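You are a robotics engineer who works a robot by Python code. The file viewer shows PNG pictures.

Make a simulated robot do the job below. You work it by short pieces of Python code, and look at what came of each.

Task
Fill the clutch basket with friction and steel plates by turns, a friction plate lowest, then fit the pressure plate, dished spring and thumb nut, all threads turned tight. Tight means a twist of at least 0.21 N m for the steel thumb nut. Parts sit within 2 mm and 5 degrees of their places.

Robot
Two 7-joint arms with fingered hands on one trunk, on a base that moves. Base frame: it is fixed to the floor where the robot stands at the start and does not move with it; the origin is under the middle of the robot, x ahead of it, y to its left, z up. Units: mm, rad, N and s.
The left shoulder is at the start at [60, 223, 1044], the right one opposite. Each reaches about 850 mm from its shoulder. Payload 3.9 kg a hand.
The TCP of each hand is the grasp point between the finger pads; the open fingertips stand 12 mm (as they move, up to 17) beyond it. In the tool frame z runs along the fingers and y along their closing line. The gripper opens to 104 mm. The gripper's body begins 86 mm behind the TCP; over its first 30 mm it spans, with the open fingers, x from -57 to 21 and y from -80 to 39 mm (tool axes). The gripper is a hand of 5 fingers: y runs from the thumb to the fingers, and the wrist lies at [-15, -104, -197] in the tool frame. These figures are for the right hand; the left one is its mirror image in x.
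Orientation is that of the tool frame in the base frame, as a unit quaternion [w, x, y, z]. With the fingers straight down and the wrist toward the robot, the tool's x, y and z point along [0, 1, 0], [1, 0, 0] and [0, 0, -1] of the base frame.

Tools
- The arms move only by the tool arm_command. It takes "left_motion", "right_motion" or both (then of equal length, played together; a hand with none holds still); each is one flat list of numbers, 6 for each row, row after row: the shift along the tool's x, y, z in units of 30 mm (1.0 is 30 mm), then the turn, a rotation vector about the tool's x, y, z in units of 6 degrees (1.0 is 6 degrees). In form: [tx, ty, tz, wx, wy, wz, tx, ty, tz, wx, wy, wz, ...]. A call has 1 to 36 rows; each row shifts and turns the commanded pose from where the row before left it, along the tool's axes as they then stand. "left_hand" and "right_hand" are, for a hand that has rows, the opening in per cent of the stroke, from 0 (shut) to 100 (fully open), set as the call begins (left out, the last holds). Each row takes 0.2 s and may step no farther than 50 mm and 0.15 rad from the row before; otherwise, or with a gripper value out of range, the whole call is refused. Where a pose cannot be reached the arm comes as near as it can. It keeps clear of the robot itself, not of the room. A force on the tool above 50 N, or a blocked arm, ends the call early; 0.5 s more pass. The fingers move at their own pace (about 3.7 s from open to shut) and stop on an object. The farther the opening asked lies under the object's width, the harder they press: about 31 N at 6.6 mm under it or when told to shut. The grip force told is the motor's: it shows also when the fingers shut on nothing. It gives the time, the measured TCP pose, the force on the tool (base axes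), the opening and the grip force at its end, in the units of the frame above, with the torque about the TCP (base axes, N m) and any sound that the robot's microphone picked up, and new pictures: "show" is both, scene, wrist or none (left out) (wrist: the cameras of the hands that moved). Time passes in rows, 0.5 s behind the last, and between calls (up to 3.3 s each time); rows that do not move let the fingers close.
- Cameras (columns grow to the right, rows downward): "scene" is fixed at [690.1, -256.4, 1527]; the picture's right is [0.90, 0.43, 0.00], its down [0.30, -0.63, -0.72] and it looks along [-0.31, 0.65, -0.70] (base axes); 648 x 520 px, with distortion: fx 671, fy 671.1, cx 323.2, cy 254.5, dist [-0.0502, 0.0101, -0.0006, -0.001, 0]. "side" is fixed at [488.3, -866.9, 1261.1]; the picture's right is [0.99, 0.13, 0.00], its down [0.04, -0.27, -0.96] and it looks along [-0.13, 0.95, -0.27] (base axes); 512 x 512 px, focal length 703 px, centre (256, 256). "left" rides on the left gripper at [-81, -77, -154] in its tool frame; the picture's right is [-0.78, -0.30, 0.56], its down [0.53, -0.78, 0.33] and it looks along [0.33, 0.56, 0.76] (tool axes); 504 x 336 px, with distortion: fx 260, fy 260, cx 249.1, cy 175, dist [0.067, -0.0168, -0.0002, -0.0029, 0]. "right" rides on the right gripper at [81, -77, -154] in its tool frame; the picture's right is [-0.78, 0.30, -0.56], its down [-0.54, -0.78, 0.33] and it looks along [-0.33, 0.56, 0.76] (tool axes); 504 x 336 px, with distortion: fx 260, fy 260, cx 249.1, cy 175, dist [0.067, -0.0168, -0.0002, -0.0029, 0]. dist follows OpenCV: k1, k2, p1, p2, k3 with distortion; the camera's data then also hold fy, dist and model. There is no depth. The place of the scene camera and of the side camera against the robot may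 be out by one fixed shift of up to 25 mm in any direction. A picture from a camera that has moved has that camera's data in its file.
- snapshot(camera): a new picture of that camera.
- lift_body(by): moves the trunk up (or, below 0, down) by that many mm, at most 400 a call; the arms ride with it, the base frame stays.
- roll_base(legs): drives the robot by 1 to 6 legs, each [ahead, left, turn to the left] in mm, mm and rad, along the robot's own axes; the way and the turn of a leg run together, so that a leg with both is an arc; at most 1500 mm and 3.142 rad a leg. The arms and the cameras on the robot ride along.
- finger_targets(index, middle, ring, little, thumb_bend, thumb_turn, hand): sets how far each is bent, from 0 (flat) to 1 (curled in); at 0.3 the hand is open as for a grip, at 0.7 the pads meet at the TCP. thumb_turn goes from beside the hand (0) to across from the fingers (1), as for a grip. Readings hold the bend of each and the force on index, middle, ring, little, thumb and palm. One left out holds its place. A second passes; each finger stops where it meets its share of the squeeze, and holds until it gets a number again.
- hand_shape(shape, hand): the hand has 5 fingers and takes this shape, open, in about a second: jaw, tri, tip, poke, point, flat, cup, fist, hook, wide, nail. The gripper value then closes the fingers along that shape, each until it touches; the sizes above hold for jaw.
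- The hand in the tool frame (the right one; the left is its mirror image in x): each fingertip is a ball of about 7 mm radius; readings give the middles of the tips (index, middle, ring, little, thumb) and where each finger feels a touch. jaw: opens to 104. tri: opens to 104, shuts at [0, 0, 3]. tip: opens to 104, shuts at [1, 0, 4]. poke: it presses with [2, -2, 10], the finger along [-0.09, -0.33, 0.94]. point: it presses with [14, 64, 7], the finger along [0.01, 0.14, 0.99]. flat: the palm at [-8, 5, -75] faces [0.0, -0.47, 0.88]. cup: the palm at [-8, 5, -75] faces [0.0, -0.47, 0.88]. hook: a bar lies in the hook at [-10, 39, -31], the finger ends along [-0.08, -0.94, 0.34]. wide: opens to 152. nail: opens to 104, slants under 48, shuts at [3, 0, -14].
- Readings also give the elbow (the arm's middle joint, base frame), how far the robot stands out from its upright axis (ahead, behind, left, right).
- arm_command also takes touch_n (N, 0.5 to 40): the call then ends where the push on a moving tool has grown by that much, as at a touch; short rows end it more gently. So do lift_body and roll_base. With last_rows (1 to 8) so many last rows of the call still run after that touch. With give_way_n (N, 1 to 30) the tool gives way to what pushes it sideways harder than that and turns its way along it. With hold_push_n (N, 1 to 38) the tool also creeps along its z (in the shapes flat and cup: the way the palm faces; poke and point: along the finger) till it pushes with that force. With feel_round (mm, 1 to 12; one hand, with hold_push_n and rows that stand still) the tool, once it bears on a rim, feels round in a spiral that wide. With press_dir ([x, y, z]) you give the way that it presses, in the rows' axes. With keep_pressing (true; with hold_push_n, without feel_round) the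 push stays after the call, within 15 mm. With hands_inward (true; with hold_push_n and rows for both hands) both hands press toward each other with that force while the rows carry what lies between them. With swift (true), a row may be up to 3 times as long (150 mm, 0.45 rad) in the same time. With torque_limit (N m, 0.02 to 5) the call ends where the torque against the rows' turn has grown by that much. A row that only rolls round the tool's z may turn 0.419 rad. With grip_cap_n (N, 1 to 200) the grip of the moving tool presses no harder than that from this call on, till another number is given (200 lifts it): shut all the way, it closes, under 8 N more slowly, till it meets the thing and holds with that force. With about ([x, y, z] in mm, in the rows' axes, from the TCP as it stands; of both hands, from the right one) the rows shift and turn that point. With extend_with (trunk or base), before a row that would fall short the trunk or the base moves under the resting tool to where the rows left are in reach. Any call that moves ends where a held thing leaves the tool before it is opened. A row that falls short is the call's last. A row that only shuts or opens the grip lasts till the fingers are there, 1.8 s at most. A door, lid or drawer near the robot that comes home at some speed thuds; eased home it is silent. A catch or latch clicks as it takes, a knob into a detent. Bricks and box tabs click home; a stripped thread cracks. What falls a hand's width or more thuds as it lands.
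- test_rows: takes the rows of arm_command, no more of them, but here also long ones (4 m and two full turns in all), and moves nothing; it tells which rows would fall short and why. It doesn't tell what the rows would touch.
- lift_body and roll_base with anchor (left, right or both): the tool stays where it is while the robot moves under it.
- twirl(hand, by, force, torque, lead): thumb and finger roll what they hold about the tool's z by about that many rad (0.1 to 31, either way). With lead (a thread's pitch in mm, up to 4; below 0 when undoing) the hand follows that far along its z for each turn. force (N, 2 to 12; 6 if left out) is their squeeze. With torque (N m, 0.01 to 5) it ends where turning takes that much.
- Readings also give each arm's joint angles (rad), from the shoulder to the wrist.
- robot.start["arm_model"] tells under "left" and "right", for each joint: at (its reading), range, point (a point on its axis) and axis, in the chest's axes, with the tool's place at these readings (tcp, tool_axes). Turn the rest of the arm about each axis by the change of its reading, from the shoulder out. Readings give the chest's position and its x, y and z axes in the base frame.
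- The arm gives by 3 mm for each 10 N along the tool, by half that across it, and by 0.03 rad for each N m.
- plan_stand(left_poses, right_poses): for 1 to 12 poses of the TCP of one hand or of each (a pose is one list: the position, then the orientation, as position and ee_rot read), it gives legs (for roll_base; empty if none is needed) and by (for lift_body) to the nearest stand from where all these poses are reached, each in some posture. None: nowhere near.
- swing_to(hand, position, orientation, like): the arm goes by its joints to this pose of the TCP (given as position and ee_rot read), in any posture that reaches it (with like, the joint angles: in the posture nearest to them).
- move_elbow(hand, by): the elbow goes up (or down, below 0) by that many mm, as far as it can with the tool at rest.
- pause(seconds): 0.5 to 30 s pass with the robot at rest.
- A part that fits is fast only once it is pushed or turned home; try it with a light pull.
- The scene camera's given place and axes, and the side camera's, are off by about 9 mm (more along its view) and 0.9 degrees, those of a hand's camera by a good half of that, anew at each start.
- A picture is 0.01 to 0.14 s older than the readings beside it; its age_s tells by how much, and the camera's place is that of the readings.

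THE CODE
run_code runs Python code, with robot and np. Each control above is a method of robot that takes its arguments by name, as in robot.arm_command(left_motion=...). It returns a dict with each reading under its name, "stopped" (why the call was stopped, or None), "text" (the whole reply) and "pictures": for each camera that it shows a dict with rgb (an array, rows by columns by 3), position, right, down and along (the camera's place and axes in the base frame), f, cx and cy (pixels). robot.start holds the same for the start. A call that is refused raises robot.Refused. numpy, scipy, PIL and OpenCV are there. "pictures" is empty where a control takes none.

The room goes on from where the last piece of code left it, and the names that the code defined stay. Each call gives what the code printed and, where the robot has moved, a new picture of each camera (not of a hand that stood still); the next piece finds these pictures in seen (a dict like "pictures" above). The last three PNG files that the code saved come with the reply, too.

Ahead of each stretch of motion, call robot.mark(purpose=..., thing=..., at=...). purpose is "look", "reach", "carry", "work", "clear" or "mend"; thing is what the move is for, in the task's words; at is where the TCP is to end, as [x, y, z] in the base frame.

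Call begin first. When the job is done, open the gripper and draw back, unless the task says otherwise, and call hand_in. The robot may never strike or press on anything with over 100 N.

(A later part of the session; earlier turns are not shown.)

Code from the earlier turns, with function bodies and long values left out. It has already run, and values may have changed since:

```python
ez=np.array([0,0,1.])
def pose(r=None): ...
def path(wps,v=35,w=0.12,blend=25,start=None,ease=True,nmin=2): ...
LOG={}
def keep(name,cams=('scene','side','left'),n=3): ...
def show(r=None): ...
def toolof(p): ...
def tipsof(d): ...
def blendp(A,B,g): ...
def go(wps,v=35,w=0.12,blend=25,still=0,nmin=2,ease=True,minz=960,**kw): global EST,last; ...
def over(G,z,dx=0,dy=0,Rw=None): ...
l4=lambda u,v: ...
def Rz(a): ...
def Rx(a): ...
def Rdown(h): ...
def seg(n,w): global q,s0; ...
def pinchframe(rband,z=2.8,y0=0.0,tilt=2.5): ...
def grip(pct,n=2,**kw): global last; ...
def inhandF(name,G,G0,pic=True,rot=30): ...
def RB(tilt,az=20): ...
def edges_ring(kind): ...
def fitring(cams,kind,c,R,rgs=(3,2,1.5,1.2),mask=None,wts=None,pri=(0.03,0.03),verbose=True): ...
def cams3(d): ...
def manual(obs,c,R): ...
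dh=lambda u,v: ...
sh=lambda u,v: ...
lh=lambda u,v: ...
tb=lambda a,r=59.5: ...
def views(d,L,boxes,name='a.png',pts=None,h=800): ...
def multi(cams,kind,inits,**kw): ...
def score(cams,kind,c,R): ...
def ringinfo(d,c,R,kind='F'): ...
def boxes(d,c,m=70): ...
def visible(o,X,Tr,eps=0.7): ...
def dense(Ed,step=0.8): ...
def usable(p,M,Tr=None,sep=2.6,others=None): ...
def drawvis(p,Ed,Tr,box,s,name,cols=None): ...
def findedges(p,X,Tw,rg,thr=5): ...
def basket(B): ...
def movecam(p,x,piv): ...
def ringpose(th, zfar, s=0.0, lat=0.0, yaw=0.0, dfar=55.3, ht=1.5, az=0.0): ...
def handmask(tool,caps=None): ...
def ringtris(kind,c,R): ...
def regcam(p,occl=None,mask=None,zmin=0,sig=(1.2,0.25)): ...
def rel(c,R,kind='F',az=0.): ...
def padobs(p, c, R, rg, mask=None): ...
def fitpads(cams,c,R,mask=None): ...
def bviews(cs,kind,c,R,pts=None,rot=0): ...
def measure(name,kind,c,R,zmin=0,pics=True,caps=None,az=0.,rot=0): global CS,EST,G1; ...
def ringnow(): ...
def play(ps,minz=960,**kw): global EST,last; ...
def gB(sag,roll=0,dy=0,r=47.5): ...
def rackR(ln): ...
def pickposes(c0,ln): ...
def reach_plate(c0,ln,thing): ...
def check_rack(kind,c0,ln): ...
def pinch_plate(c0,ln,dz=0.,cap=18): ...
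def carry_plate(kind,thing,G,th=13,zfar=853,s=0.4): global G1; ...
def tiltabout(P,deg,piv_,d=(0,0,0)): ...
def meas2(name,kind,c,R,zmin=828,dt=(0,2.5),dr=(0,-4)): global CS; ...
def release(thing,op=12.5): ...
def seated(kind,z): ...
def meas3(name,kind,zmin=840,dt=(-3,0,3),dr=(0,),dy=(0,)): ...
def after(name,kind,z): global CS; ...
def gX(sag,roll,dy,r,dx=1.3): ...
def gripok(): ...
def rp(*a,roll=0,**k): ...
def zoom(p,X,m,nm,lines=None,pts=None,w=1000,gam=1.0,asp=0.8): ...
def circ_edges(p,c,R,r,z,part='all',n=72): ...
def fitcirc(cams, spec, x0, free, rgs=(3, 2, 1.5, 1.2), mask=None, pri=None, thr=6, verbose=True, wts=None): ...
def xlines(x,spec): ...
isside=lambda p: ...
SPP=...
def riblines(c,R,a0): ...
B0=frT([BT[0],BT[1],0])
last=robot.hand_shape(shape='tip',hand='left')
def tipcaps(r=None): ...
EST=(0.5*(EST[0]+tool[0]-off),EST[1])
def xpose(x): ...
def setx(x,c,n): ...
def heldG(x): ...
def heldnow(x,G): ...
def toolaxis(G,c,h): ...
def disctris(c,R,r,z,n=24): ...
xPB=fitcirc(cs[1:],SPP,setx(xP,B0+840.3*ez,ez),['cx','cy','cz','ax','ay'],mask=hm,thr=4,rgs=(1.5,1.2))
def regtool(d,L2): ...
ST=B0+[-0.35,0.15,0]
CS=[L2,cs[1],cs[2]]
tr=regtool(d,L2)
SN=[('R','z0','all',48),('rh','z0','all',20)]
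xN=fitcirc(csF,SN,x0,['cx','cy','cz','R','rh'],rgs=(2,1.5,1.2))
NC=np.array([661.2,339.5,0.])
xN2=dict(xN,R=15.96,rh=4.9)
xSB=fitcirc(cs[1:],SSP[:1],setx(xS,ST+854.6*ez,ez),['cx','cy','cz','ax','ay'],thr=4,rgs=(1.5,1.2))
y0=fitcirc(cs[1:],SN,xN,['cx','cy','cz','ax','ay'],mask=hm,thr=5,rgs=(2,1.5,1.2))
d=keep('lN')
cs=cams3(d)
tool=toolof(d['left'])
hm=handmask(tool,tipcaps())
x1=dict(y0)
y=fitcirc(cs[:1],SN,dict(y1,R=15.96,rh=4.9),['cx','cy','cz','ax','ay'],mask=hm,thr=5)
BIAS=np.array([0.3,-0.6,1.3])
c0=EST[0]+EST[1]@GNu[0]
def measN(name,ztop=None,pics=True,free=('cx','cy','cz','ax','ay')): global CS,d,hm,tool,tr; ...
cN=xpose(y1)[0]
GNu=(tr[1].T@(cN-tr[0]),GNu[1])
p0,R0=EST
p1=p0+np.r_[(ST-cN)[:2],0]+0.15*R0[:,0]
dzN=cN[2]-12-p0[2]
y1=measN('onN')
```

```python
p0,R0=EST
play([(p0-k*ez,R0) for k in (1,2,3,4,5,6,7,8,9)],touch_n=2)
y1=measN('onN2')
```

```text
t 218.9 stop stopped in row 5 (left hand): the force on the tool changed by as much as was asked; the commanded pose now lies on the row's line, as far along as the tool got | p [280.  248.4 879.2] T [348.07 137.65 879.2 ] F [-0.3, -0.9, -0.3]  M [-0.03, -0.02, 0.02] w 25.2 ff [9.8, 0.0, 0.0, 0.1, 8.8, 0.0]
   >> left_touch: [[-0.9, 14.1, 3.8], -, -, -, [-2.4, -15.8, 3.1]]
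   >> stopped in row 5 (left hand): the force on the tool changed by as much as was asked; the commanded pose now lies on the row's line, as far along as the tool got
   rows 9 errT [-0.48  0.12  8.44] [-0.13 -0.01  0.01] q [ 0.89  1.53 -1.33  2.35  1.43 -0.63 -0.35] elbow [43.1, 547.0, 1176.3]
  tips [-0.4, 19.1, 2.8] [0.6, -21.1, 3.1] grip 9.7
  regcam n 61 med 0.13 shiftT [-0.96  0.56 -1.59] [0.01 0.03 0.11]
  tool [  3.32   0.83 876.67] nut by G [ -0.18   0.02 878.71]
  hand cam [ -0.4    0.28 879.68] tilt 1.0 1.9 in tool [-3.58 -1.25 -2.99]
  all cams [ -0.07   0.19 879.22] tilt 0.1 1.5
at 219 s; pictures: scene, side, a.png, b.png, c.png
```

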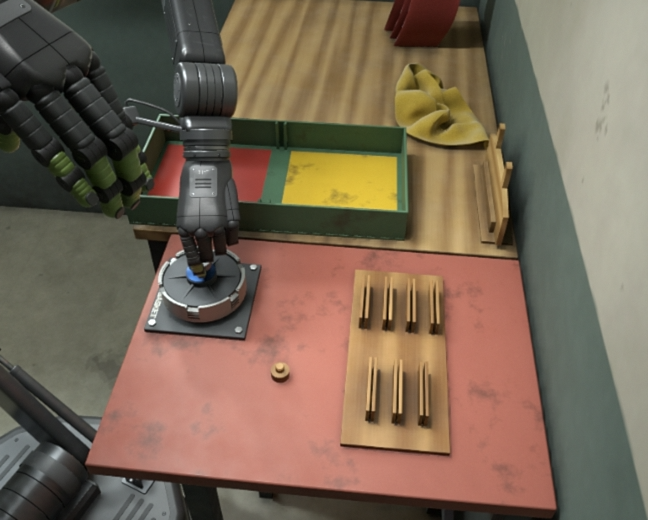

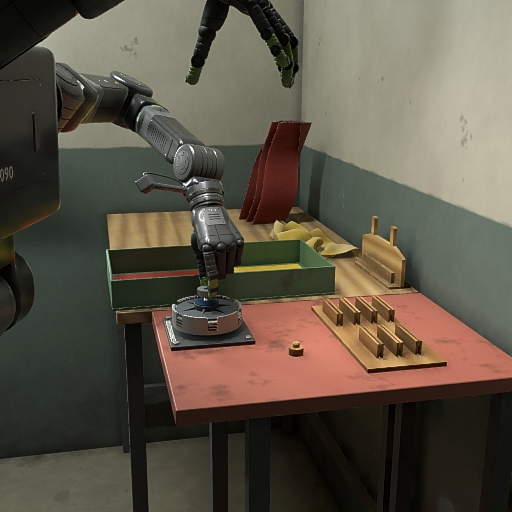

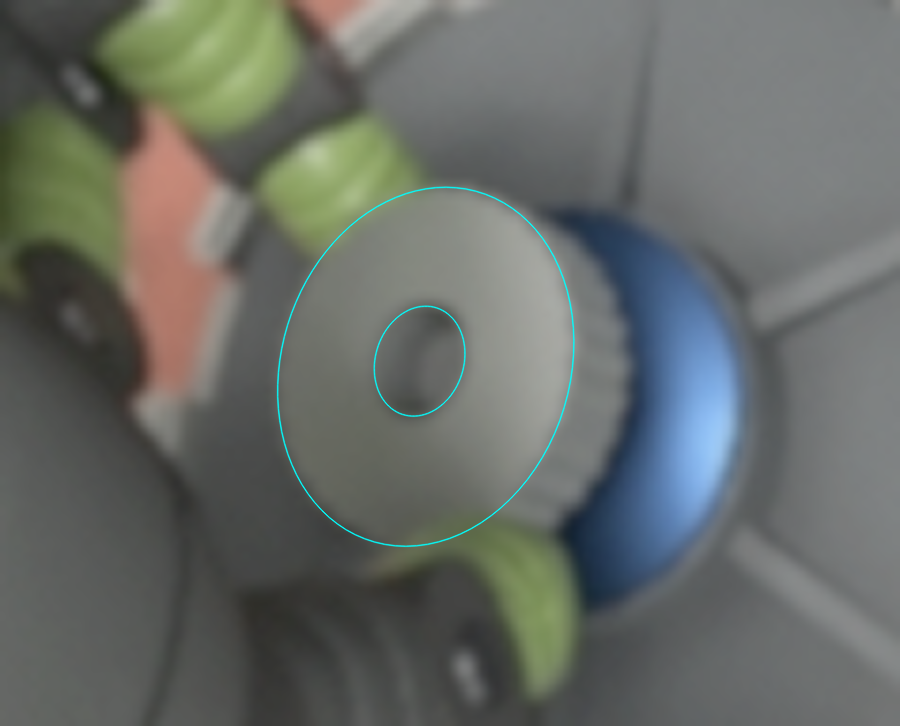

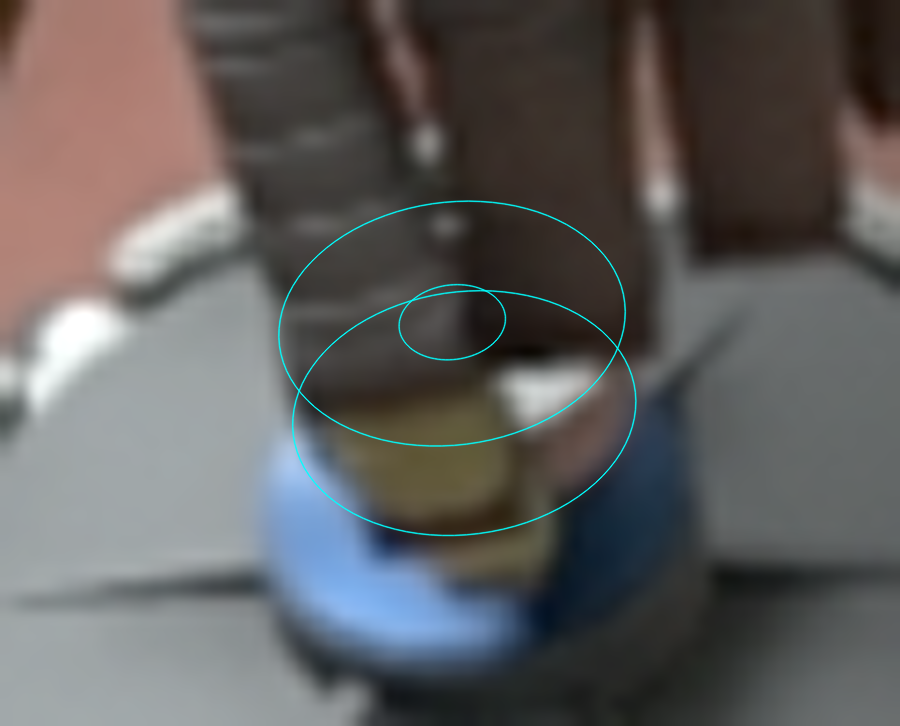

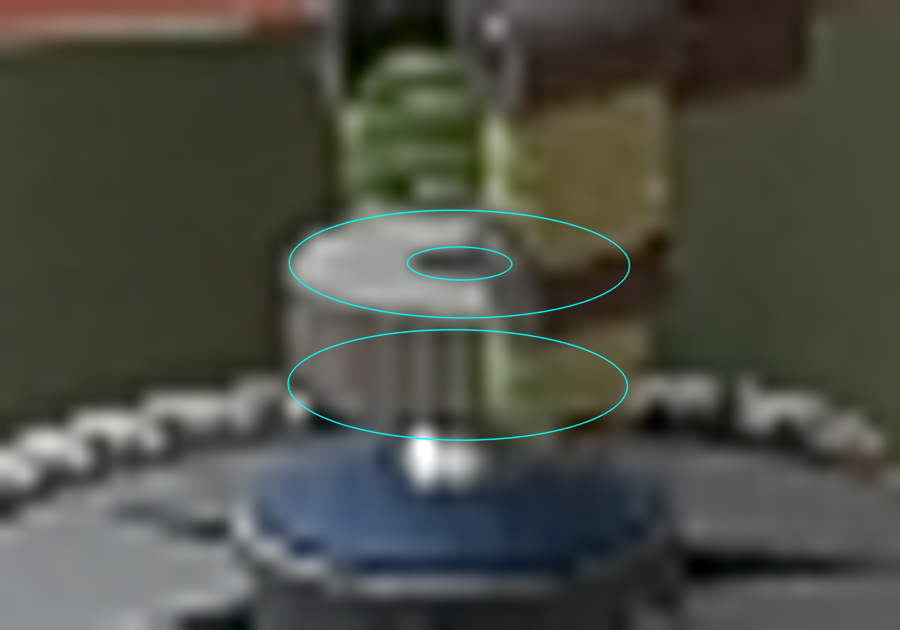

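```python
p0,R0=EST; p1=p0+R0@[-3.1,-0.3,0.8]
robot.mark(purpose='work',thing='thumb nut',at=[float(p1[0]),float(p1[1]),870.])
play([(p0,R0),(p0,R0),blendp((p0,R0),(p1,R0),0.5),(p1,R0)],left_hand=34)
GNu=(np.array([-0.3,-0.6,-3.]),GNu[1])
y1=measN('cenN',ztop=879.2,pics=False)
if abs(xpose(y1)[0][2]-879.2)<1.5 and max(abs(y1['ax']),abs(y1['ay']))<4:
    last=robot.twirl(hand='left',by=6.28,lead=1.5,force=6,torque=0.3); show(); EST=pose(); print(last['text'][:600])
    print({k:v for k,v in last.items() if k not in ('text','pictures') and not k.startswith(('right','chest'))})
y1=measN('tw1')
```

```text
t 220.9 stop None | p [278.1 247.7 877.3] T [346.05 137.65 877.3 ] F [-0.1, -0.5, 0.1]  M [0.02, -0.04, 0.0] w 35.3 ff [0.1, 0.0, 0.0, 0.0, 0.0, 0.0]
   rows 4 errT [ 1.09  0.13 -1.12] [0. 0. 0.] q [ 0.88  1.54 -1.34  2.35  1.42 -0.62 -0.34] elbow [44.3, 549.2, 1180.8]
  tips [-0.1, 25.1, 3.7] [0.4, -26.5, 2.5] grip 0.0
  regcam n 57 med 0.08 shiftT [-1.01 -0.47 -2.25] [0.06 0.09 0.01]
  tool [  0.73  -0.07 875.4 ] nut by G [  0.19   0.35 878.4 ]
  hand cam [ -0.69   0.4  879.74] tilt 0.4 2.5 in tool [-1.06 -1.05 -4.34]
  all cams [ -0.15   0.29 878.97] tilt -0.6 2.1
t 245.2 stop None | p [277.7 248.  876.6] T [345.77 138.06 876.6 ] F [-0.2, 0.3, 0.4] [0.16, 0.11, 0.03] M [0.03, 0.01, 0.01] w 36.3 ff [0.1, 0.1, 0.0, 0.0, 0.0, 0.0]
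   >> fingers rolled: 6.248
   >> strokes: 11
clock: 245.2
left_position: [277.7, 248.0, 876.6]
left_ee_rot: [0.005, 0.97, 0.242, -0.003]
left_wrist_force: [-0.2, 0.3, 0.4]
left_mean force: [0.16, 0.11, 0.03]
left_ft_torque: [0.03, 0.01, 0.01]
left_gripper_width: 36.3
left_finger_force: 0.1
left_shape: tip
left_bend: [0.55, 0.95, 0.96, 0.97, 0.56, 1.0]
left_finger forces: [0.1, 0.1, 0.0, 0.0, 0.0, 0.0]
left_fingertips: [[-0.5, 25.8, 4.3], [9.1, -3.6, -50.9], [24.9, -6.7, -56.7], [35.9, -7.0, -63.8], [0.4, -26.5, 2.5]]
left_joint angles: [0.878, 1.536, -1.34, 2.353, 1.415, -0.621, -0.339]
left_elbow: [44.3, 549.2, 1180.8]
right_position: [
{'stopped': None, 'clock': 245.2, 'left_position': [277.7, 248.0, 876.6], 'left_ee_rot': [0.005, 0.97, 0.242, -0.003], 'left_wrist_force': [-0.2, 0.3, 0.4], 'left_mean force': [0.16, 0.11, 0.03], 'left_ft_torque': [0.03, 0.01, 0.01], 'left_gripper_width': 36.3, 'left_finger_force': 0.1, 'left_shape': 'tip', 'left_bend': [0.55, 0.95, 0.96, 0.97, 0.56, 1.0], 'left_finger forces': [0.1, 0.1, 0.0, 0.0, 0.0, 0.0], 'left_fingertips': [[-0.5, 25.8, 4.3], [9.1, -3.6, -50.9], [24.9, -6.7, -56.7], [35.9, -7.0, -63.8], [0.4, -26.5, 2.5]], 'left_joint angles': [0.878, 1.536, -1.34, 2.353, 1.415, -0.621, -0.339], 'left_elbow': [44.3, 549.2, 1180.8], 'trunk travel left (down, up)': [-309.0, 82.0], 'robot x, y, heading': [-1.1, 2.9, -0.001], 'stands out': [446.0, 361.0, 624.0, 358.0], 'fingers rolled': 6.248, 'strokes': 11}
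  tips [-0.5, 25.8, 4.3] [0.4, -26.5, 2.5] grip 0.1
  regcam n 56 med 0.08 shiftT [-0.05 -0.1  -3.16] [-0.01  0.07  0.09]
  tool [  0.77   0.17 874.55] nut by G [  0.24   0.58 877.55]
  hand cam [ -0.86   0.45 878.21] tilt 0.9 2.6 in tool [-1.34 -1.   -3.65]
  all cams [ -0.04   0.18 876.96] tilt 0.1 1.9
at 245 s; pictures: scene, left, side, a.png, b.png, c.png
```

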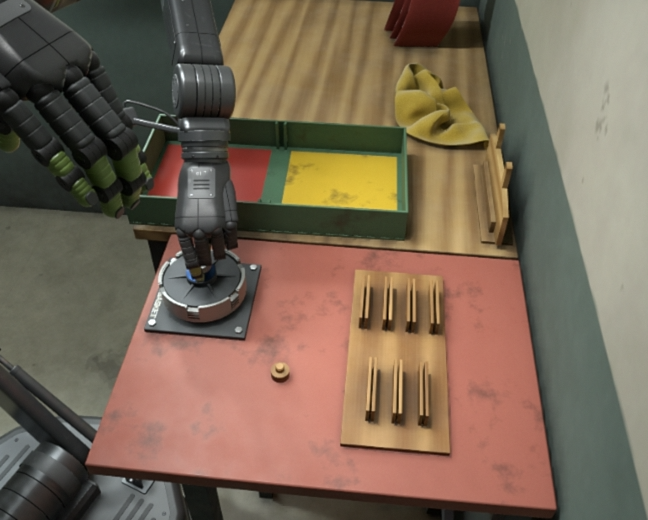

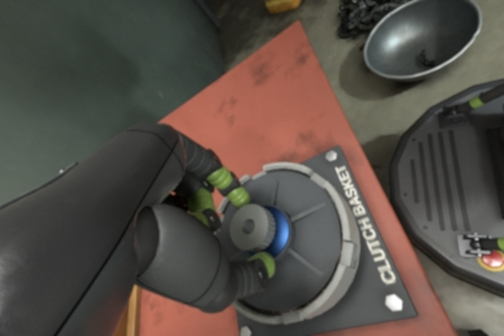

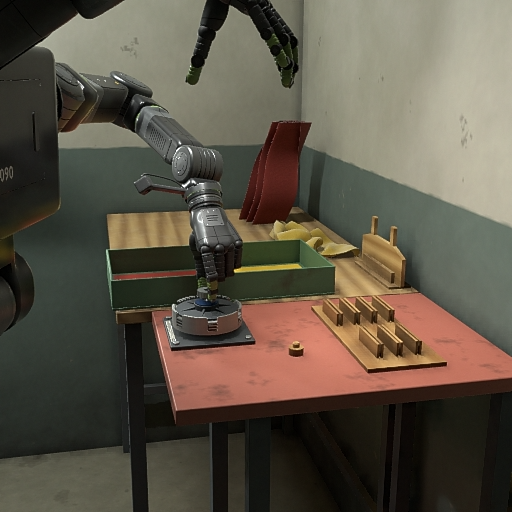

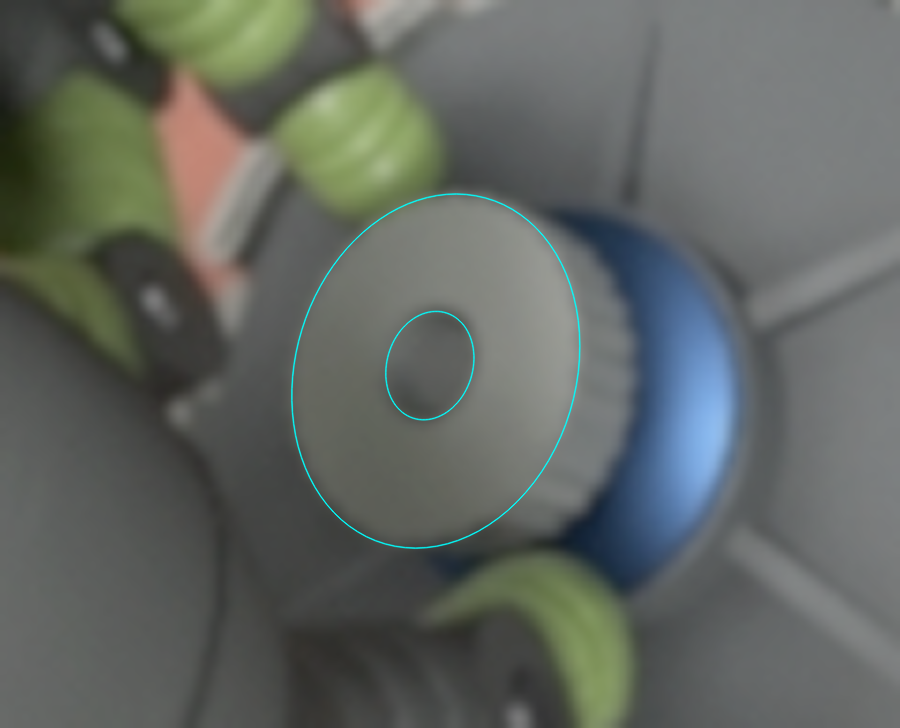

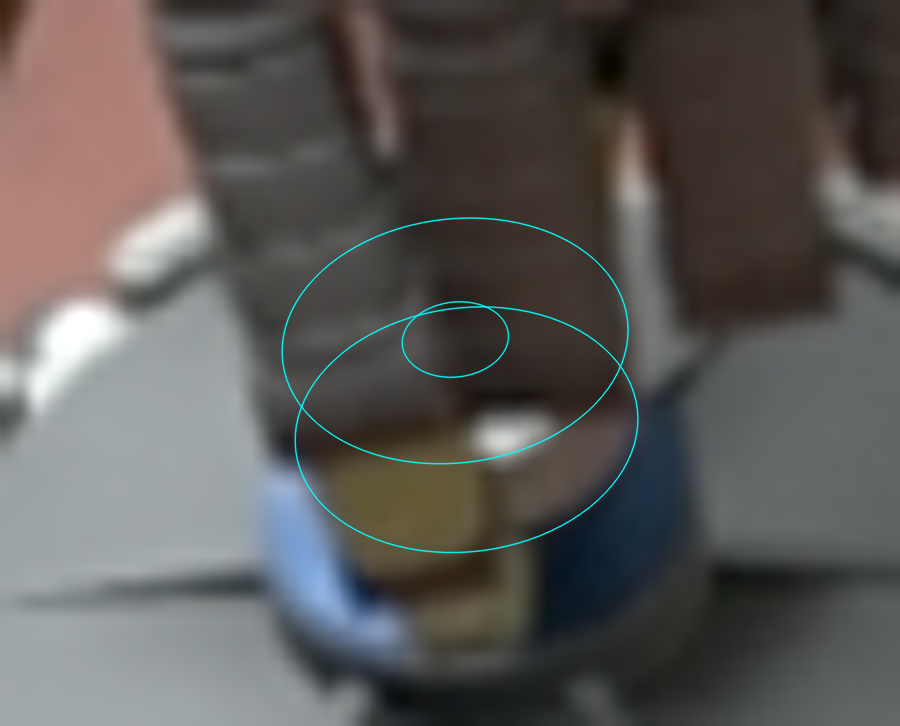

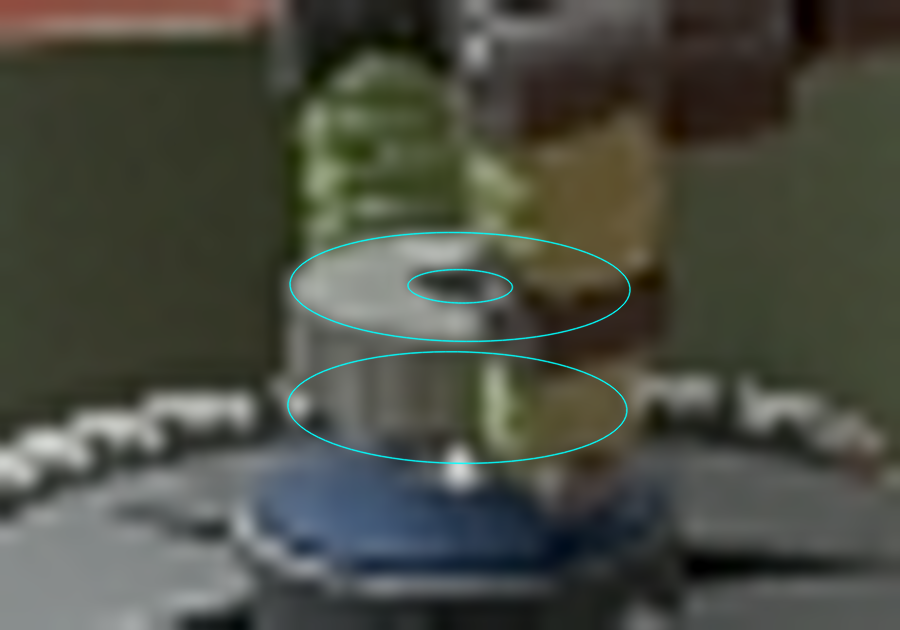

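```python
def tw(by,lead=1.3,force=6,torque=0.3):
    global last,EST
    last=robot.twirl(hand='left',by=by,lead=lead,force=force,torque=torque); show(); EST=pose()
tw(15.5)
y1=measN('tw2',ztop=872.8)
```

```text
t 303.9 stop None | p [278.5 246.7 875.2] T [346.08 136.57 875.2 ] F [0.5, 0.2, 0.8] [0.09, 0.24, 0.42] M [0.0, -0.02, -0.01] w 38.2 ff [0.0, 0.1, 0.0, 0.0, 0.0, 0.0]
   >> fingers rolled: 15.516
   >> strokes: 24
  tips [-0.5, 25.8, 4.3] [-1.5, -27.7, 3.4] grip 0.2
  regcam n 46 med 0.32 shiftT [0.48 2.83 1.87] [0.1  0.64 0.04]
  tool [  1.06   1.13 878.14] nut by G [  1.13   1.85 881.13]
  hand cam [ -0.1    2.83 879.09] tilt 2.9 1.7 in tool [-1.85 -0.9  -0.96]
  all cams [  0.29  -1.18 873.54] tilt 0.6 -0.1
at 304 s; pictures: scene, left, side, a.png, b.png, c.png
```

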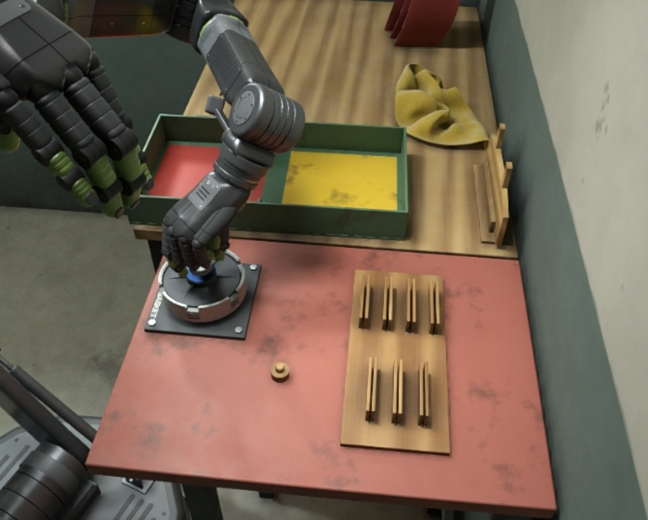

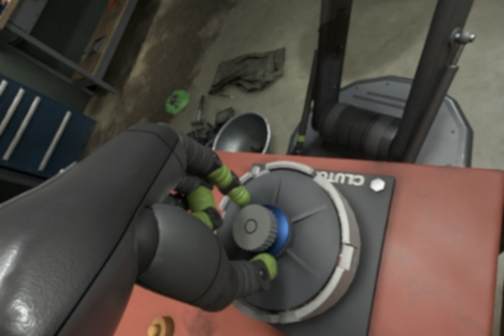

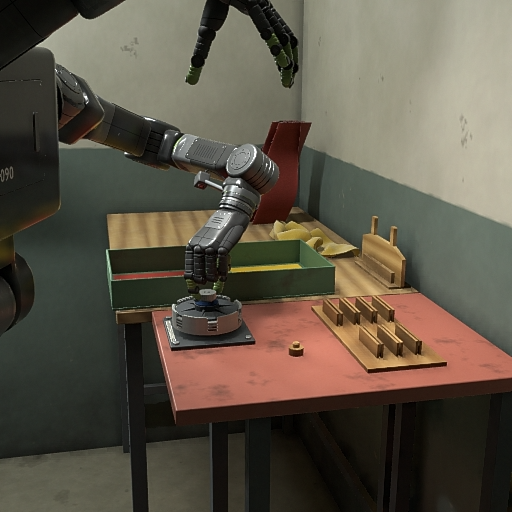

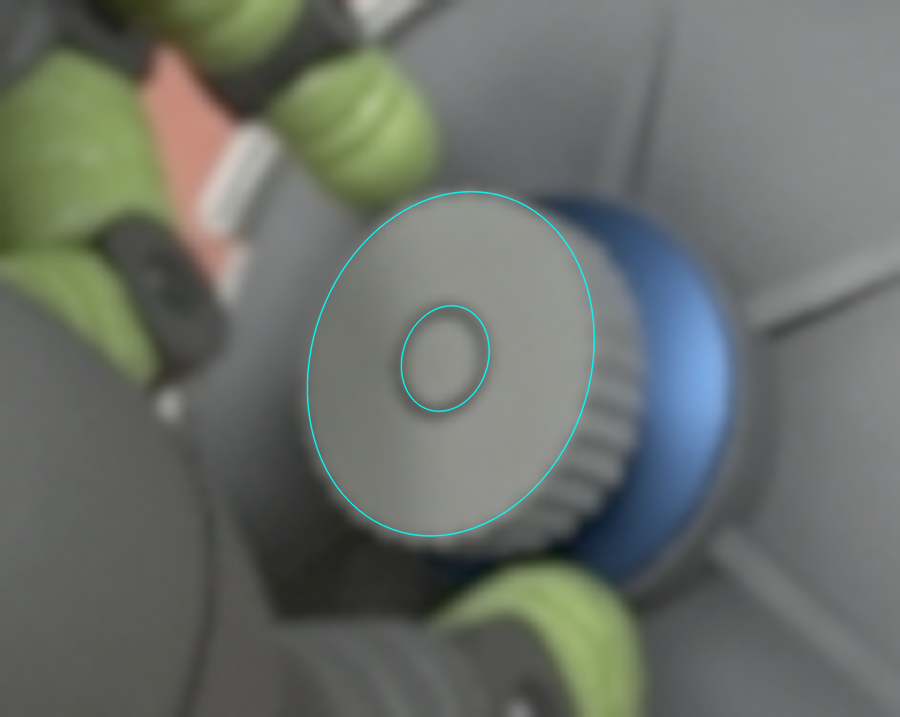

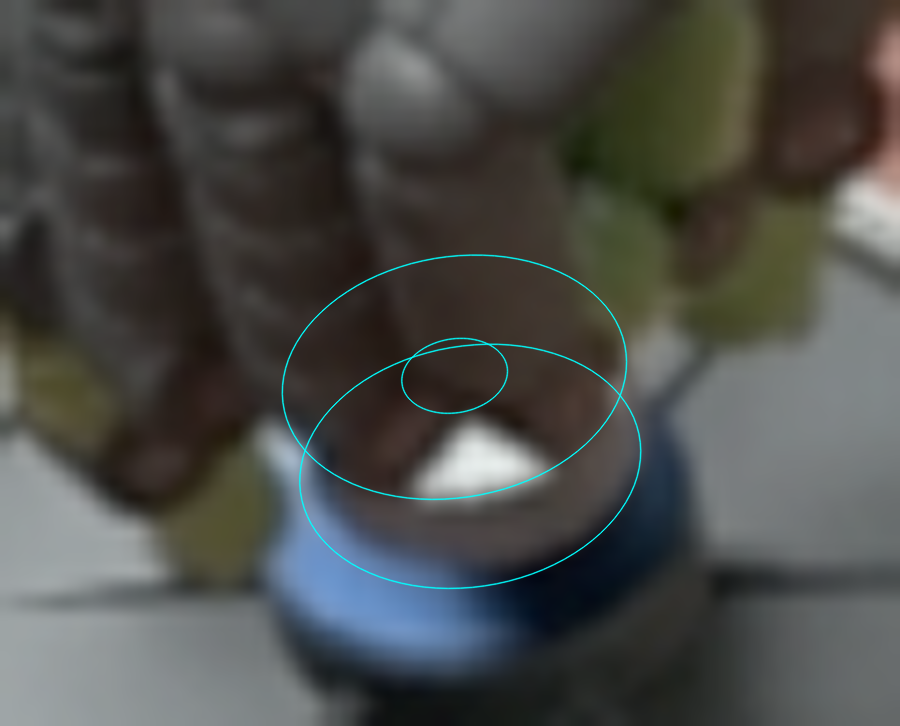

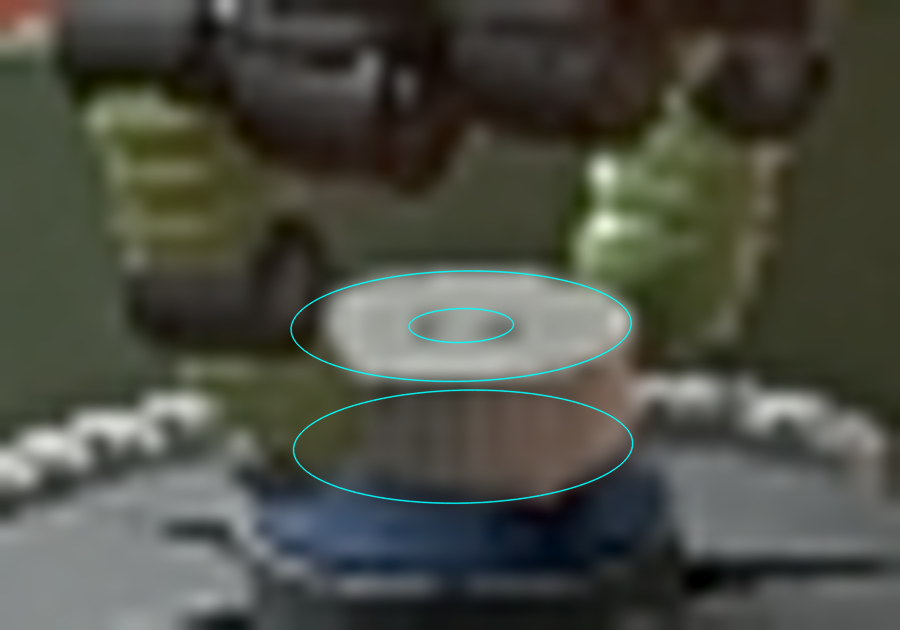

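```python
print({k:v for k,v in last.items() if k not in ('text','pictures') and not k.startswith(('right',))})
def heading(R): return np.degrees(np.arctan2(R[1,1],R[0,1]))
print(heading(EST[1]),EST[1][:,2])
q=np.array(last['left_joint angles']); s0=EST
for h in (-140,-160,-180,-200,-220): seg(str(h),[(EST[0],Rdown(h))])
cs=cams3(d)
yy=fitcirc(cs[2:],SN,setx(xN,ST+873.3*ez,ez),['cx','cz'],mask=hm,thr=4,rgs=(2,1.5,1.2))
for k in ('onN2','cenN','tw1'):
    dd=LOG[k]; fitcirc(cams3(dd)[2:],SN,setx(xN,ST+{'onN2':879.2,'cenN':879,'tw1':877.2}[k]*ez,ez),['cx','cz'],mask=handmask(toolof(dd['left']),tipcaps(dd['r'])),thr=4,rgs=(2,1.5,1.2))
ya=fitcirc(cs[:1],SN[:1],setx(xN2,ST+(tool[0][2]+0.3)*ez,ez),['cx','cy'],mask=hm,thr=4,rgs=(3,2,1.5,1.2)); print('in tool',tool[1].T@(xpose(ya)[0]-tool[0]),tool[0])
ya=fitcirc(cs[:1],SN[:1],ya,['cx','cy','cz'],mask=hm,thr=4,rgs=(2,1.5,1.2)); print('in tool',tool[1].T@(xpose(ya)[0]-tool[0]),tool[0])
zoom(cs[2],B0+866*ez,42,'a',asp=0.6,gam=0.7,w=1100,pts=tipsof(d)); zoom(cs[0],B0+866*ez,42,'b',asp=0.8,gam=0.7,w=900,pts=tipsof(d),lines=xlines(ya,SN))
```

```text
{'stopped': None, 'clock': 303.9, 'left_position': [278.5, 246.7, 875.2], 'left_ee_rot': [0.006, 0.967, -0.253, -0.002], 'left_wrist_force': [0.5, 0.2, 0.8], 'left_mean force': [0.09, 0.24, 0.42], 'left_ft_torque': [0.0, -0.02, -0.01], 'left_gripper_width': 38.2, 'left_finger_force': 0.2, 'left_shape': 'tip', 'left_bend': [0.55, 0.93, 0.96, 0.97, 0.56, 1.0], 'left_finger forces': [0.0, 0.1, 0.0, 0.0, 0.0, 0.0], 'left_fingertips': [[-0.5, 25.8, 4.3], [8.5, -4.1, -47.3], [24.6, -5.7, -57.1], [36.2, -9.6, -63.9], [-1.5, -27.7, 3.4]], 'left_joint angles': [0.684, 1.196, -0.909, 2.056, 1.854, -1.381, -1.396], 'left_elbow': [107.6, 521.8, 1098.1], 'trunk travel left (down, up)': [-309.0, 82.0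], 'robot x, y, heading': [-1.2, 2.9, -0.001], 'stands out': [446.0, 361.0, 604.0, 358.0], 'chest position': [-21.0, 8.0, 1194.3], 'chest axes': [[0.9996, -0.0021, -0.0291], [0.0019, 1.0, -0.0053], [0.0291, 0.0053, 0.9996]], 'fingers rolled': 15.516, 'strokes': 24}
-119.32343906612721 [-0.01 -0.01 -1.  ]
-140 7 [ 0.77  1.07 -0.96  2.    1.83 -1.63 -1.61] minz 1075.0 margin 0.38 err 0.3 [ 140.51  504.15 1075.01]
-160 5 [ 0.84  0.97 -1.01  1.97  1.79 -1.83 -1.82] minz 1064.0 margin 0.18 err 0.1 [ 168.53  484.43 1063.53]
-180 5 [ 0.89  0.88 -1.08  1.97  1.72 -1.99 -2.03] minz 1057.0 margin 0.01 err 0.1 [ 191.26  466.06 1056.99]
-200 5 [ 1.08  0.85 -1.34  2.01  1.68 -2.01 -2.26] minz 1058.0 margin 0.0 err 0.3 [ 219.03  457.93 1084.2 ]
-220 5 [ 1.24  0.81 -1.56  2.08  1.61 -2.01 -2.49] minz 1089.0 margin 0.0 err 0.3 [ 241.36  447.53 1109.32]
  fit {'cx': 277.0, 'cz': 873.13} T [344.93 137.8  873.13] [(52, 0.17)]
  fit {'cx': 276.47, 'cz': 879.44} T [344.43 137.98 879.44] [(31, 0.15)]
  fit {'cx': 276.52, 'cz': 879.47} T [344.48 137.97 879.47] [(29, 0.09)]
  fit {'cx': 276.51, 'cz': 877.42} T [344.47 137.97 877.42] [(27, 0.15)]
  fit {'cx': 276.38, 'cy': 247.32} T [344.3  137.88 876.57] [(31, 0.3)]
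in tool [-1.95 -0.78 -0.31] [277.7  245.68 876.27]
  fit {'cx': 277.22, 'cy': 243.82, 'cz': 872.34} T [343.9  134.3  872.34] [(37, 0.18)]
in tool [0.48 1.81 3.96] [277.7  245.68 876.27]
at 304 s; pictures: a.png, b.png
```

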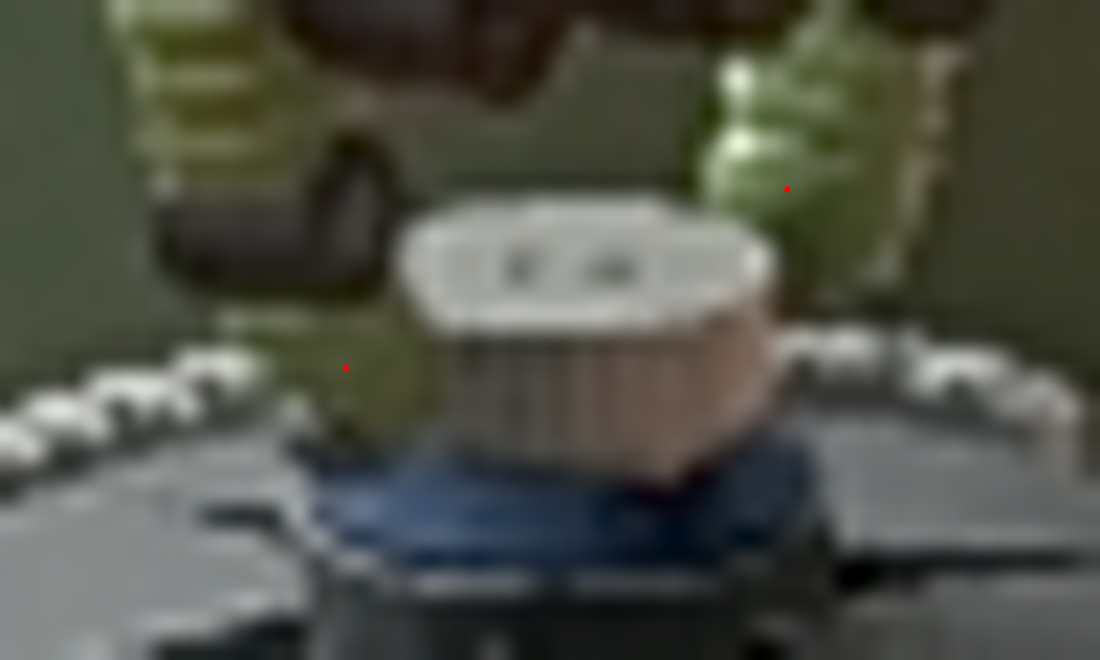

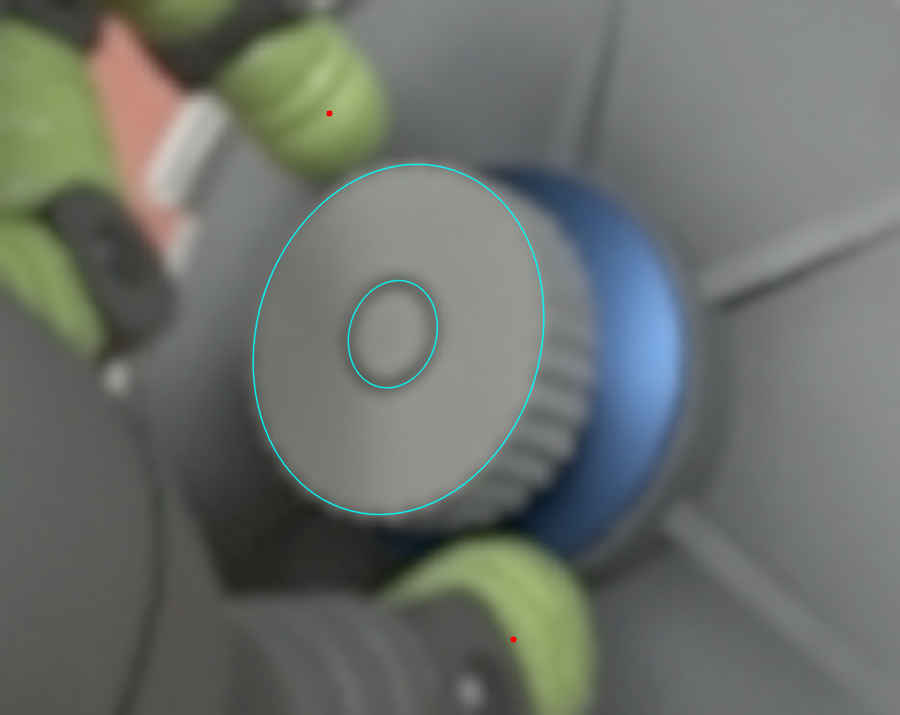

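```python
p0,R0=EST
play([(p0+R0@[-1.0,0.3,2.0],R0)])
grip(0,2,grip_cap_n=30)
print(last['left_mean force'],last['left_ft_torque'],last.get("left joints allow a turn about the tool's z of"))
```

```text
t 304.6 stop None | p [276.3 247.2 874.7] T [344.18 137.79 874.7 ] F [0.2, -0.9, -0.3]  M [0.04, 0.02, -0.01] w 38.2 ff [0.0, 0.0, 0.1, 0.1, 0.0, 0.0]
   rows 1 errT [-1.    0.67  1.5 ] [0. 0. 0.] q [ 0.68  1.2  -0.91  2.06  1.85 -1.37 -1.4 ] elbow [107.0, 526.2, 1096.6]
t 306.2 stop None | p [275.6 248.6 872.8] T [344.01 139.35 872.8 ] F [-2.6, 2.5, 0.7] [-0.77, 1.65, 0.05] M [-0.02, 0.0, -0.06] w 23.2 ff [27.8, 0.0, 0.1, 0.0, 28.2, 0.0]
   >> left_touch: [[1.6, 16.3, 3.7], -, -, -, [0.6, -14.5, 3.1]]
   tips [[0.3, 19.9, 3.2], [9.0, -4.1, -55.3], [24.1, -6.9, -62.3], [36.2, -7.4, -68.5], [-1.0, -18.8, 2.7]] grip 30.3
[-0.77, 1.65, 0.05] [-0.02, 0.0, -0.06] [2.793, -1.396]
at 306 s; pictures: scene, left, side
```

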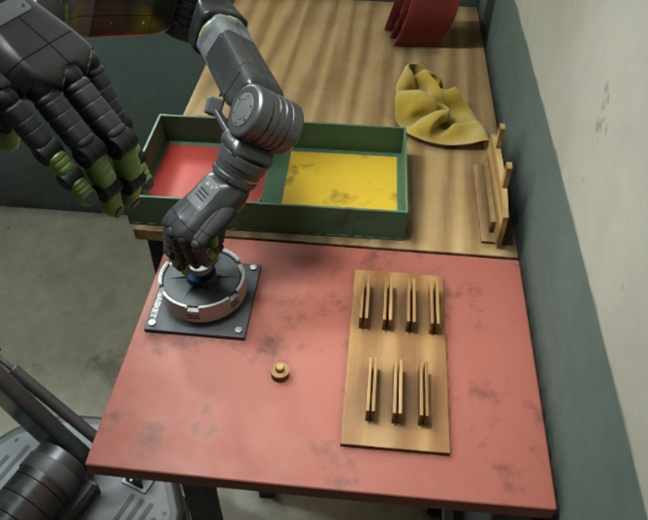

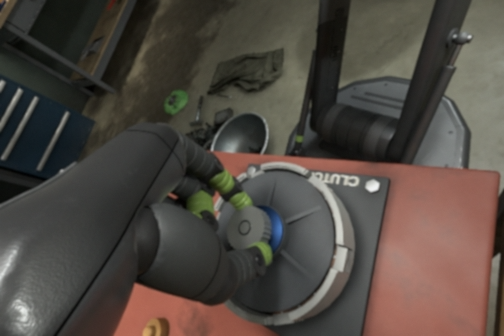

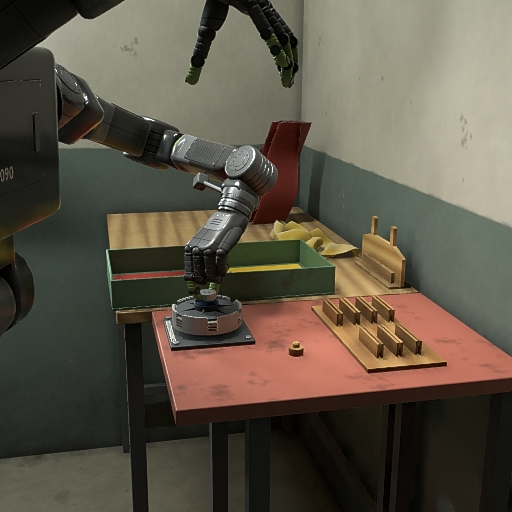

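```python
d=keep('tg0'); cs=cams3(d); tool=toolof(d['left']); hm=handmask(tool,tipcaps())
ya=fitcirc(cs[:1],SN[:1],setx(xN2,tool[0]+tool[1]@[0.5,0.3,-1.2],ez),['cx','cy'],mask=hm,thr=4,rgs=(3,2,1.5,1.2)); t_=tool[1].T@(xpose(ya)[0]-tool[0]); print('in tool',t_)
ab=[float(np.clip(0.5*(t_[0]+1.0),-1,1.5)),float(np.clip(0.5*(t_[1]+0.7),-1,1.5)),0.]
def turn(deg,step=3.,lim=0.33):
    global last,EST
    n=int(round(deg/step)); h0=heading(pose()[1])
    last=robot.arm_command(left_motion=[0,0,0,0,0,step/6]*n,about=ab,torque_limit=lim); show(); EST=pose()
    print('  turned',round((h0-heading(EST[1]))%360,1),'heading',round(heading(EST[1]),1),'elbow',last['left_elbow'],'tips',last['left_fingertips'][0],last['left_fingertips'][4])
turn(51)
print({k:v for k,v in last.items() if k not in ('text','pictures') and not k.startswith(('right','chest'))})
```

```text
fit {'cx': 278.45, 'cy': 245.27} T [345.55 135.24 873.76] [(17, 0.18)]
in tool [ 3.03  1.08 -1.19]
t 311.7 stop None | p [277.3 247.5 872.9] T [345.23 137.73 872.9 ] F [-2.0, 1.3, 0.3]  M [-0.02, 0.03, 0.35] w 24.1 ff [29.3, 0.0, 0.0, 0.1, 27.7, 0.0]
   >> left_touch: [[-1.3, 17.5, 4.3], -, -, -, [0.1, -13.4, 2.4]]
  turned 50.3 heading -169.8 elbow [186.5, 479.2, 1077.4] tips [-1.1, 19.7, 4.1] [0.1, -18.0, 1.2]
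{'stopped': None, 'clock': 311.7, 'left_position': [277.3, 247.5, 872.9], 'left_ee_rot': [0.007, 0.767, -0.641, 0.0], 'left_wrist_force': [-2.0, 1.3, 0.3], 'left_ft_torque': [-0.02, 0.03, 0.35], 'left_gripper_width': 24.1, 'left_finger_force': 29.7, 'left_shape': 'tip', 'left_bend': [0.59, 1.0, 1.0, 1.0, 0.6, 1.0], 'left_finger forces': [29.3, 0.0, 0.0, 0.1, 27.7, 0.0], 'left_fingertips': [[-1.1, 19.7, 4.1], [8.6, -2.9, -59.2], [24.6, -3.7, -64.4], [37.0, -4.9, -70.8], [0.1, -18.0, 1.2]], 'left_touch': [[-1.3, 17.5, 4.3], None, None, None, [0.1, -13.4, 2.4]], 'left_joint angles': [0.951, 0.949, -1.168, 1.955, 1.787, -1.847, -1.948], 'left_elbow': [186.5, 479.2, 1077.4], "left joints allow a turn about the tool's z of": [1.92, -2.443], 'trunk travel left (down, up)': [-309.0, 82.0], 'robot x, y, heading': [-1.2, 2.9, -0.001], 'stands out': [449.0, 360.0, 559.0, 358.0]}
at 312 s; pictures: scene, left, side
```

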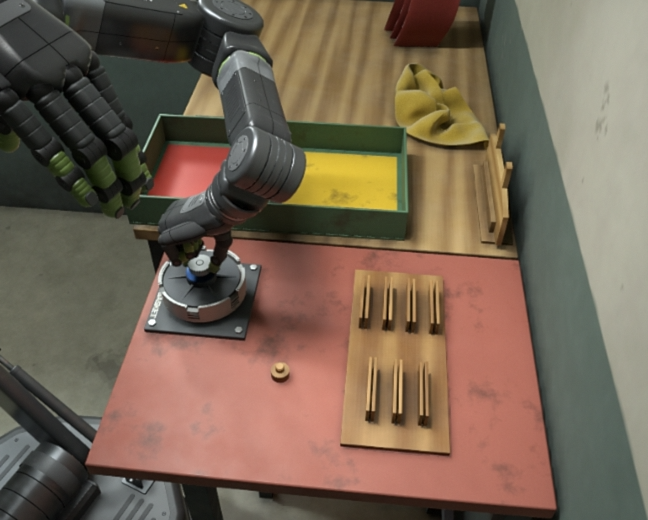

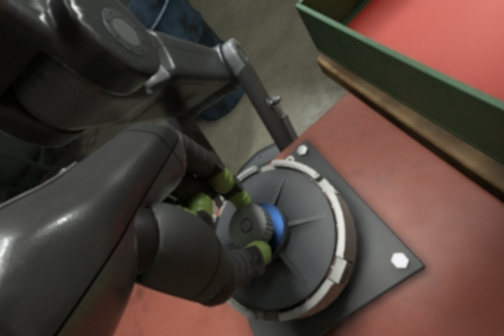

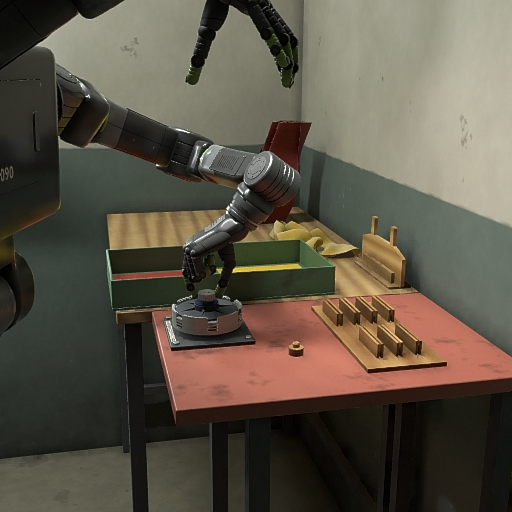

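```python
p0,R0=EST; pe=p0+np.array([70,30,105.])
robot.mark(purpose='clear',thing='thumb nut',at=[float(x) for x in pe])
ps=[(p0+k*ez,R0) for k in (0,0,0.5,4,13,28)]
play(ps+path([(p0+np.array([12,5,62.]),R0),(pe,R0)],v=26,blend=25,start=ps[-1])[2:],left_hand=70)
d=keep('final',n=5); cs=cams3(d)
yN=fitcirc(cs[1:],SN[:1],setx(xN,ST+872.9*ez,ez),['cx','cy','cz','ax','ay'],thr=4,rgs=(1.5,1.2)); print('nut',xpose(yN)[0]-ST)
yS=fitcirc(cs[1:],[('R','z0','near',80)],xSB,['cx','cz'],thr=4,rgs=(1.2,1.2)); print('spring',xpose(yS)[0]-ST)
yP=fitcirc(cs[1:],[SPP[0],SPP[1],SPP[3]],xPB,['cx','cy','cz','ax','ay'],thr=4,rgs=(1.2,1.2)); print('plate',xpose(yP)[0]-ST)
for p,nm,a in zip(cs,'abc',(0.9,0.85,0.6)): zoom(p,B0+848*ez,72,nm,asp=a,gam=0.8,w=1100)
```

```text
t 315.9 stop None | p [348.1 274.8 978.4] T [421.09 139.17 978.4 ] F [0.1, -0.3, 0.0]  M [-0.02, -0.01, -0.02] w 74.3 ff [0.1, 0.0, 0.0, 0.0, 0.1, 0.1]
   rows 12 errT [-0.17 -2.81  0.5 ] [-0.1  -0.06 -0.57] q [ 1.56  0.95 -1.56  1.74  2.1  -1.9  -2.09] elbow [225.0, 477.6, 1186.2]
  fit {'cx': 276.96, 'cy': 247.03, 'cz': 873.27, 'ax': 0.82, 'ay': 0.59} T [344.75 137.41 873.27] [(48, 0.08), (48, 0.09)]
nut [  0.38  -0.43 873.27]
  fit {'cx': 275.33, 'cz': 854.76} T [343.55 138.86 854.76] [(27, 0.11), (28, 0.25)]
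spring [ -1.25   0.52 854.76]
  fit {'cx': 276.43, 'cy': 246.82, 'cz': 840.88, 'ax': -0.0, 'ay': -0.13} T [344.18 137.39 840.88] [(105, 0.22), (115, 0.33)]
plate [ -0.15  -0.64 840.88]
at 316 s; pictures: scene, left, side, a.png, b.png, c.png
```

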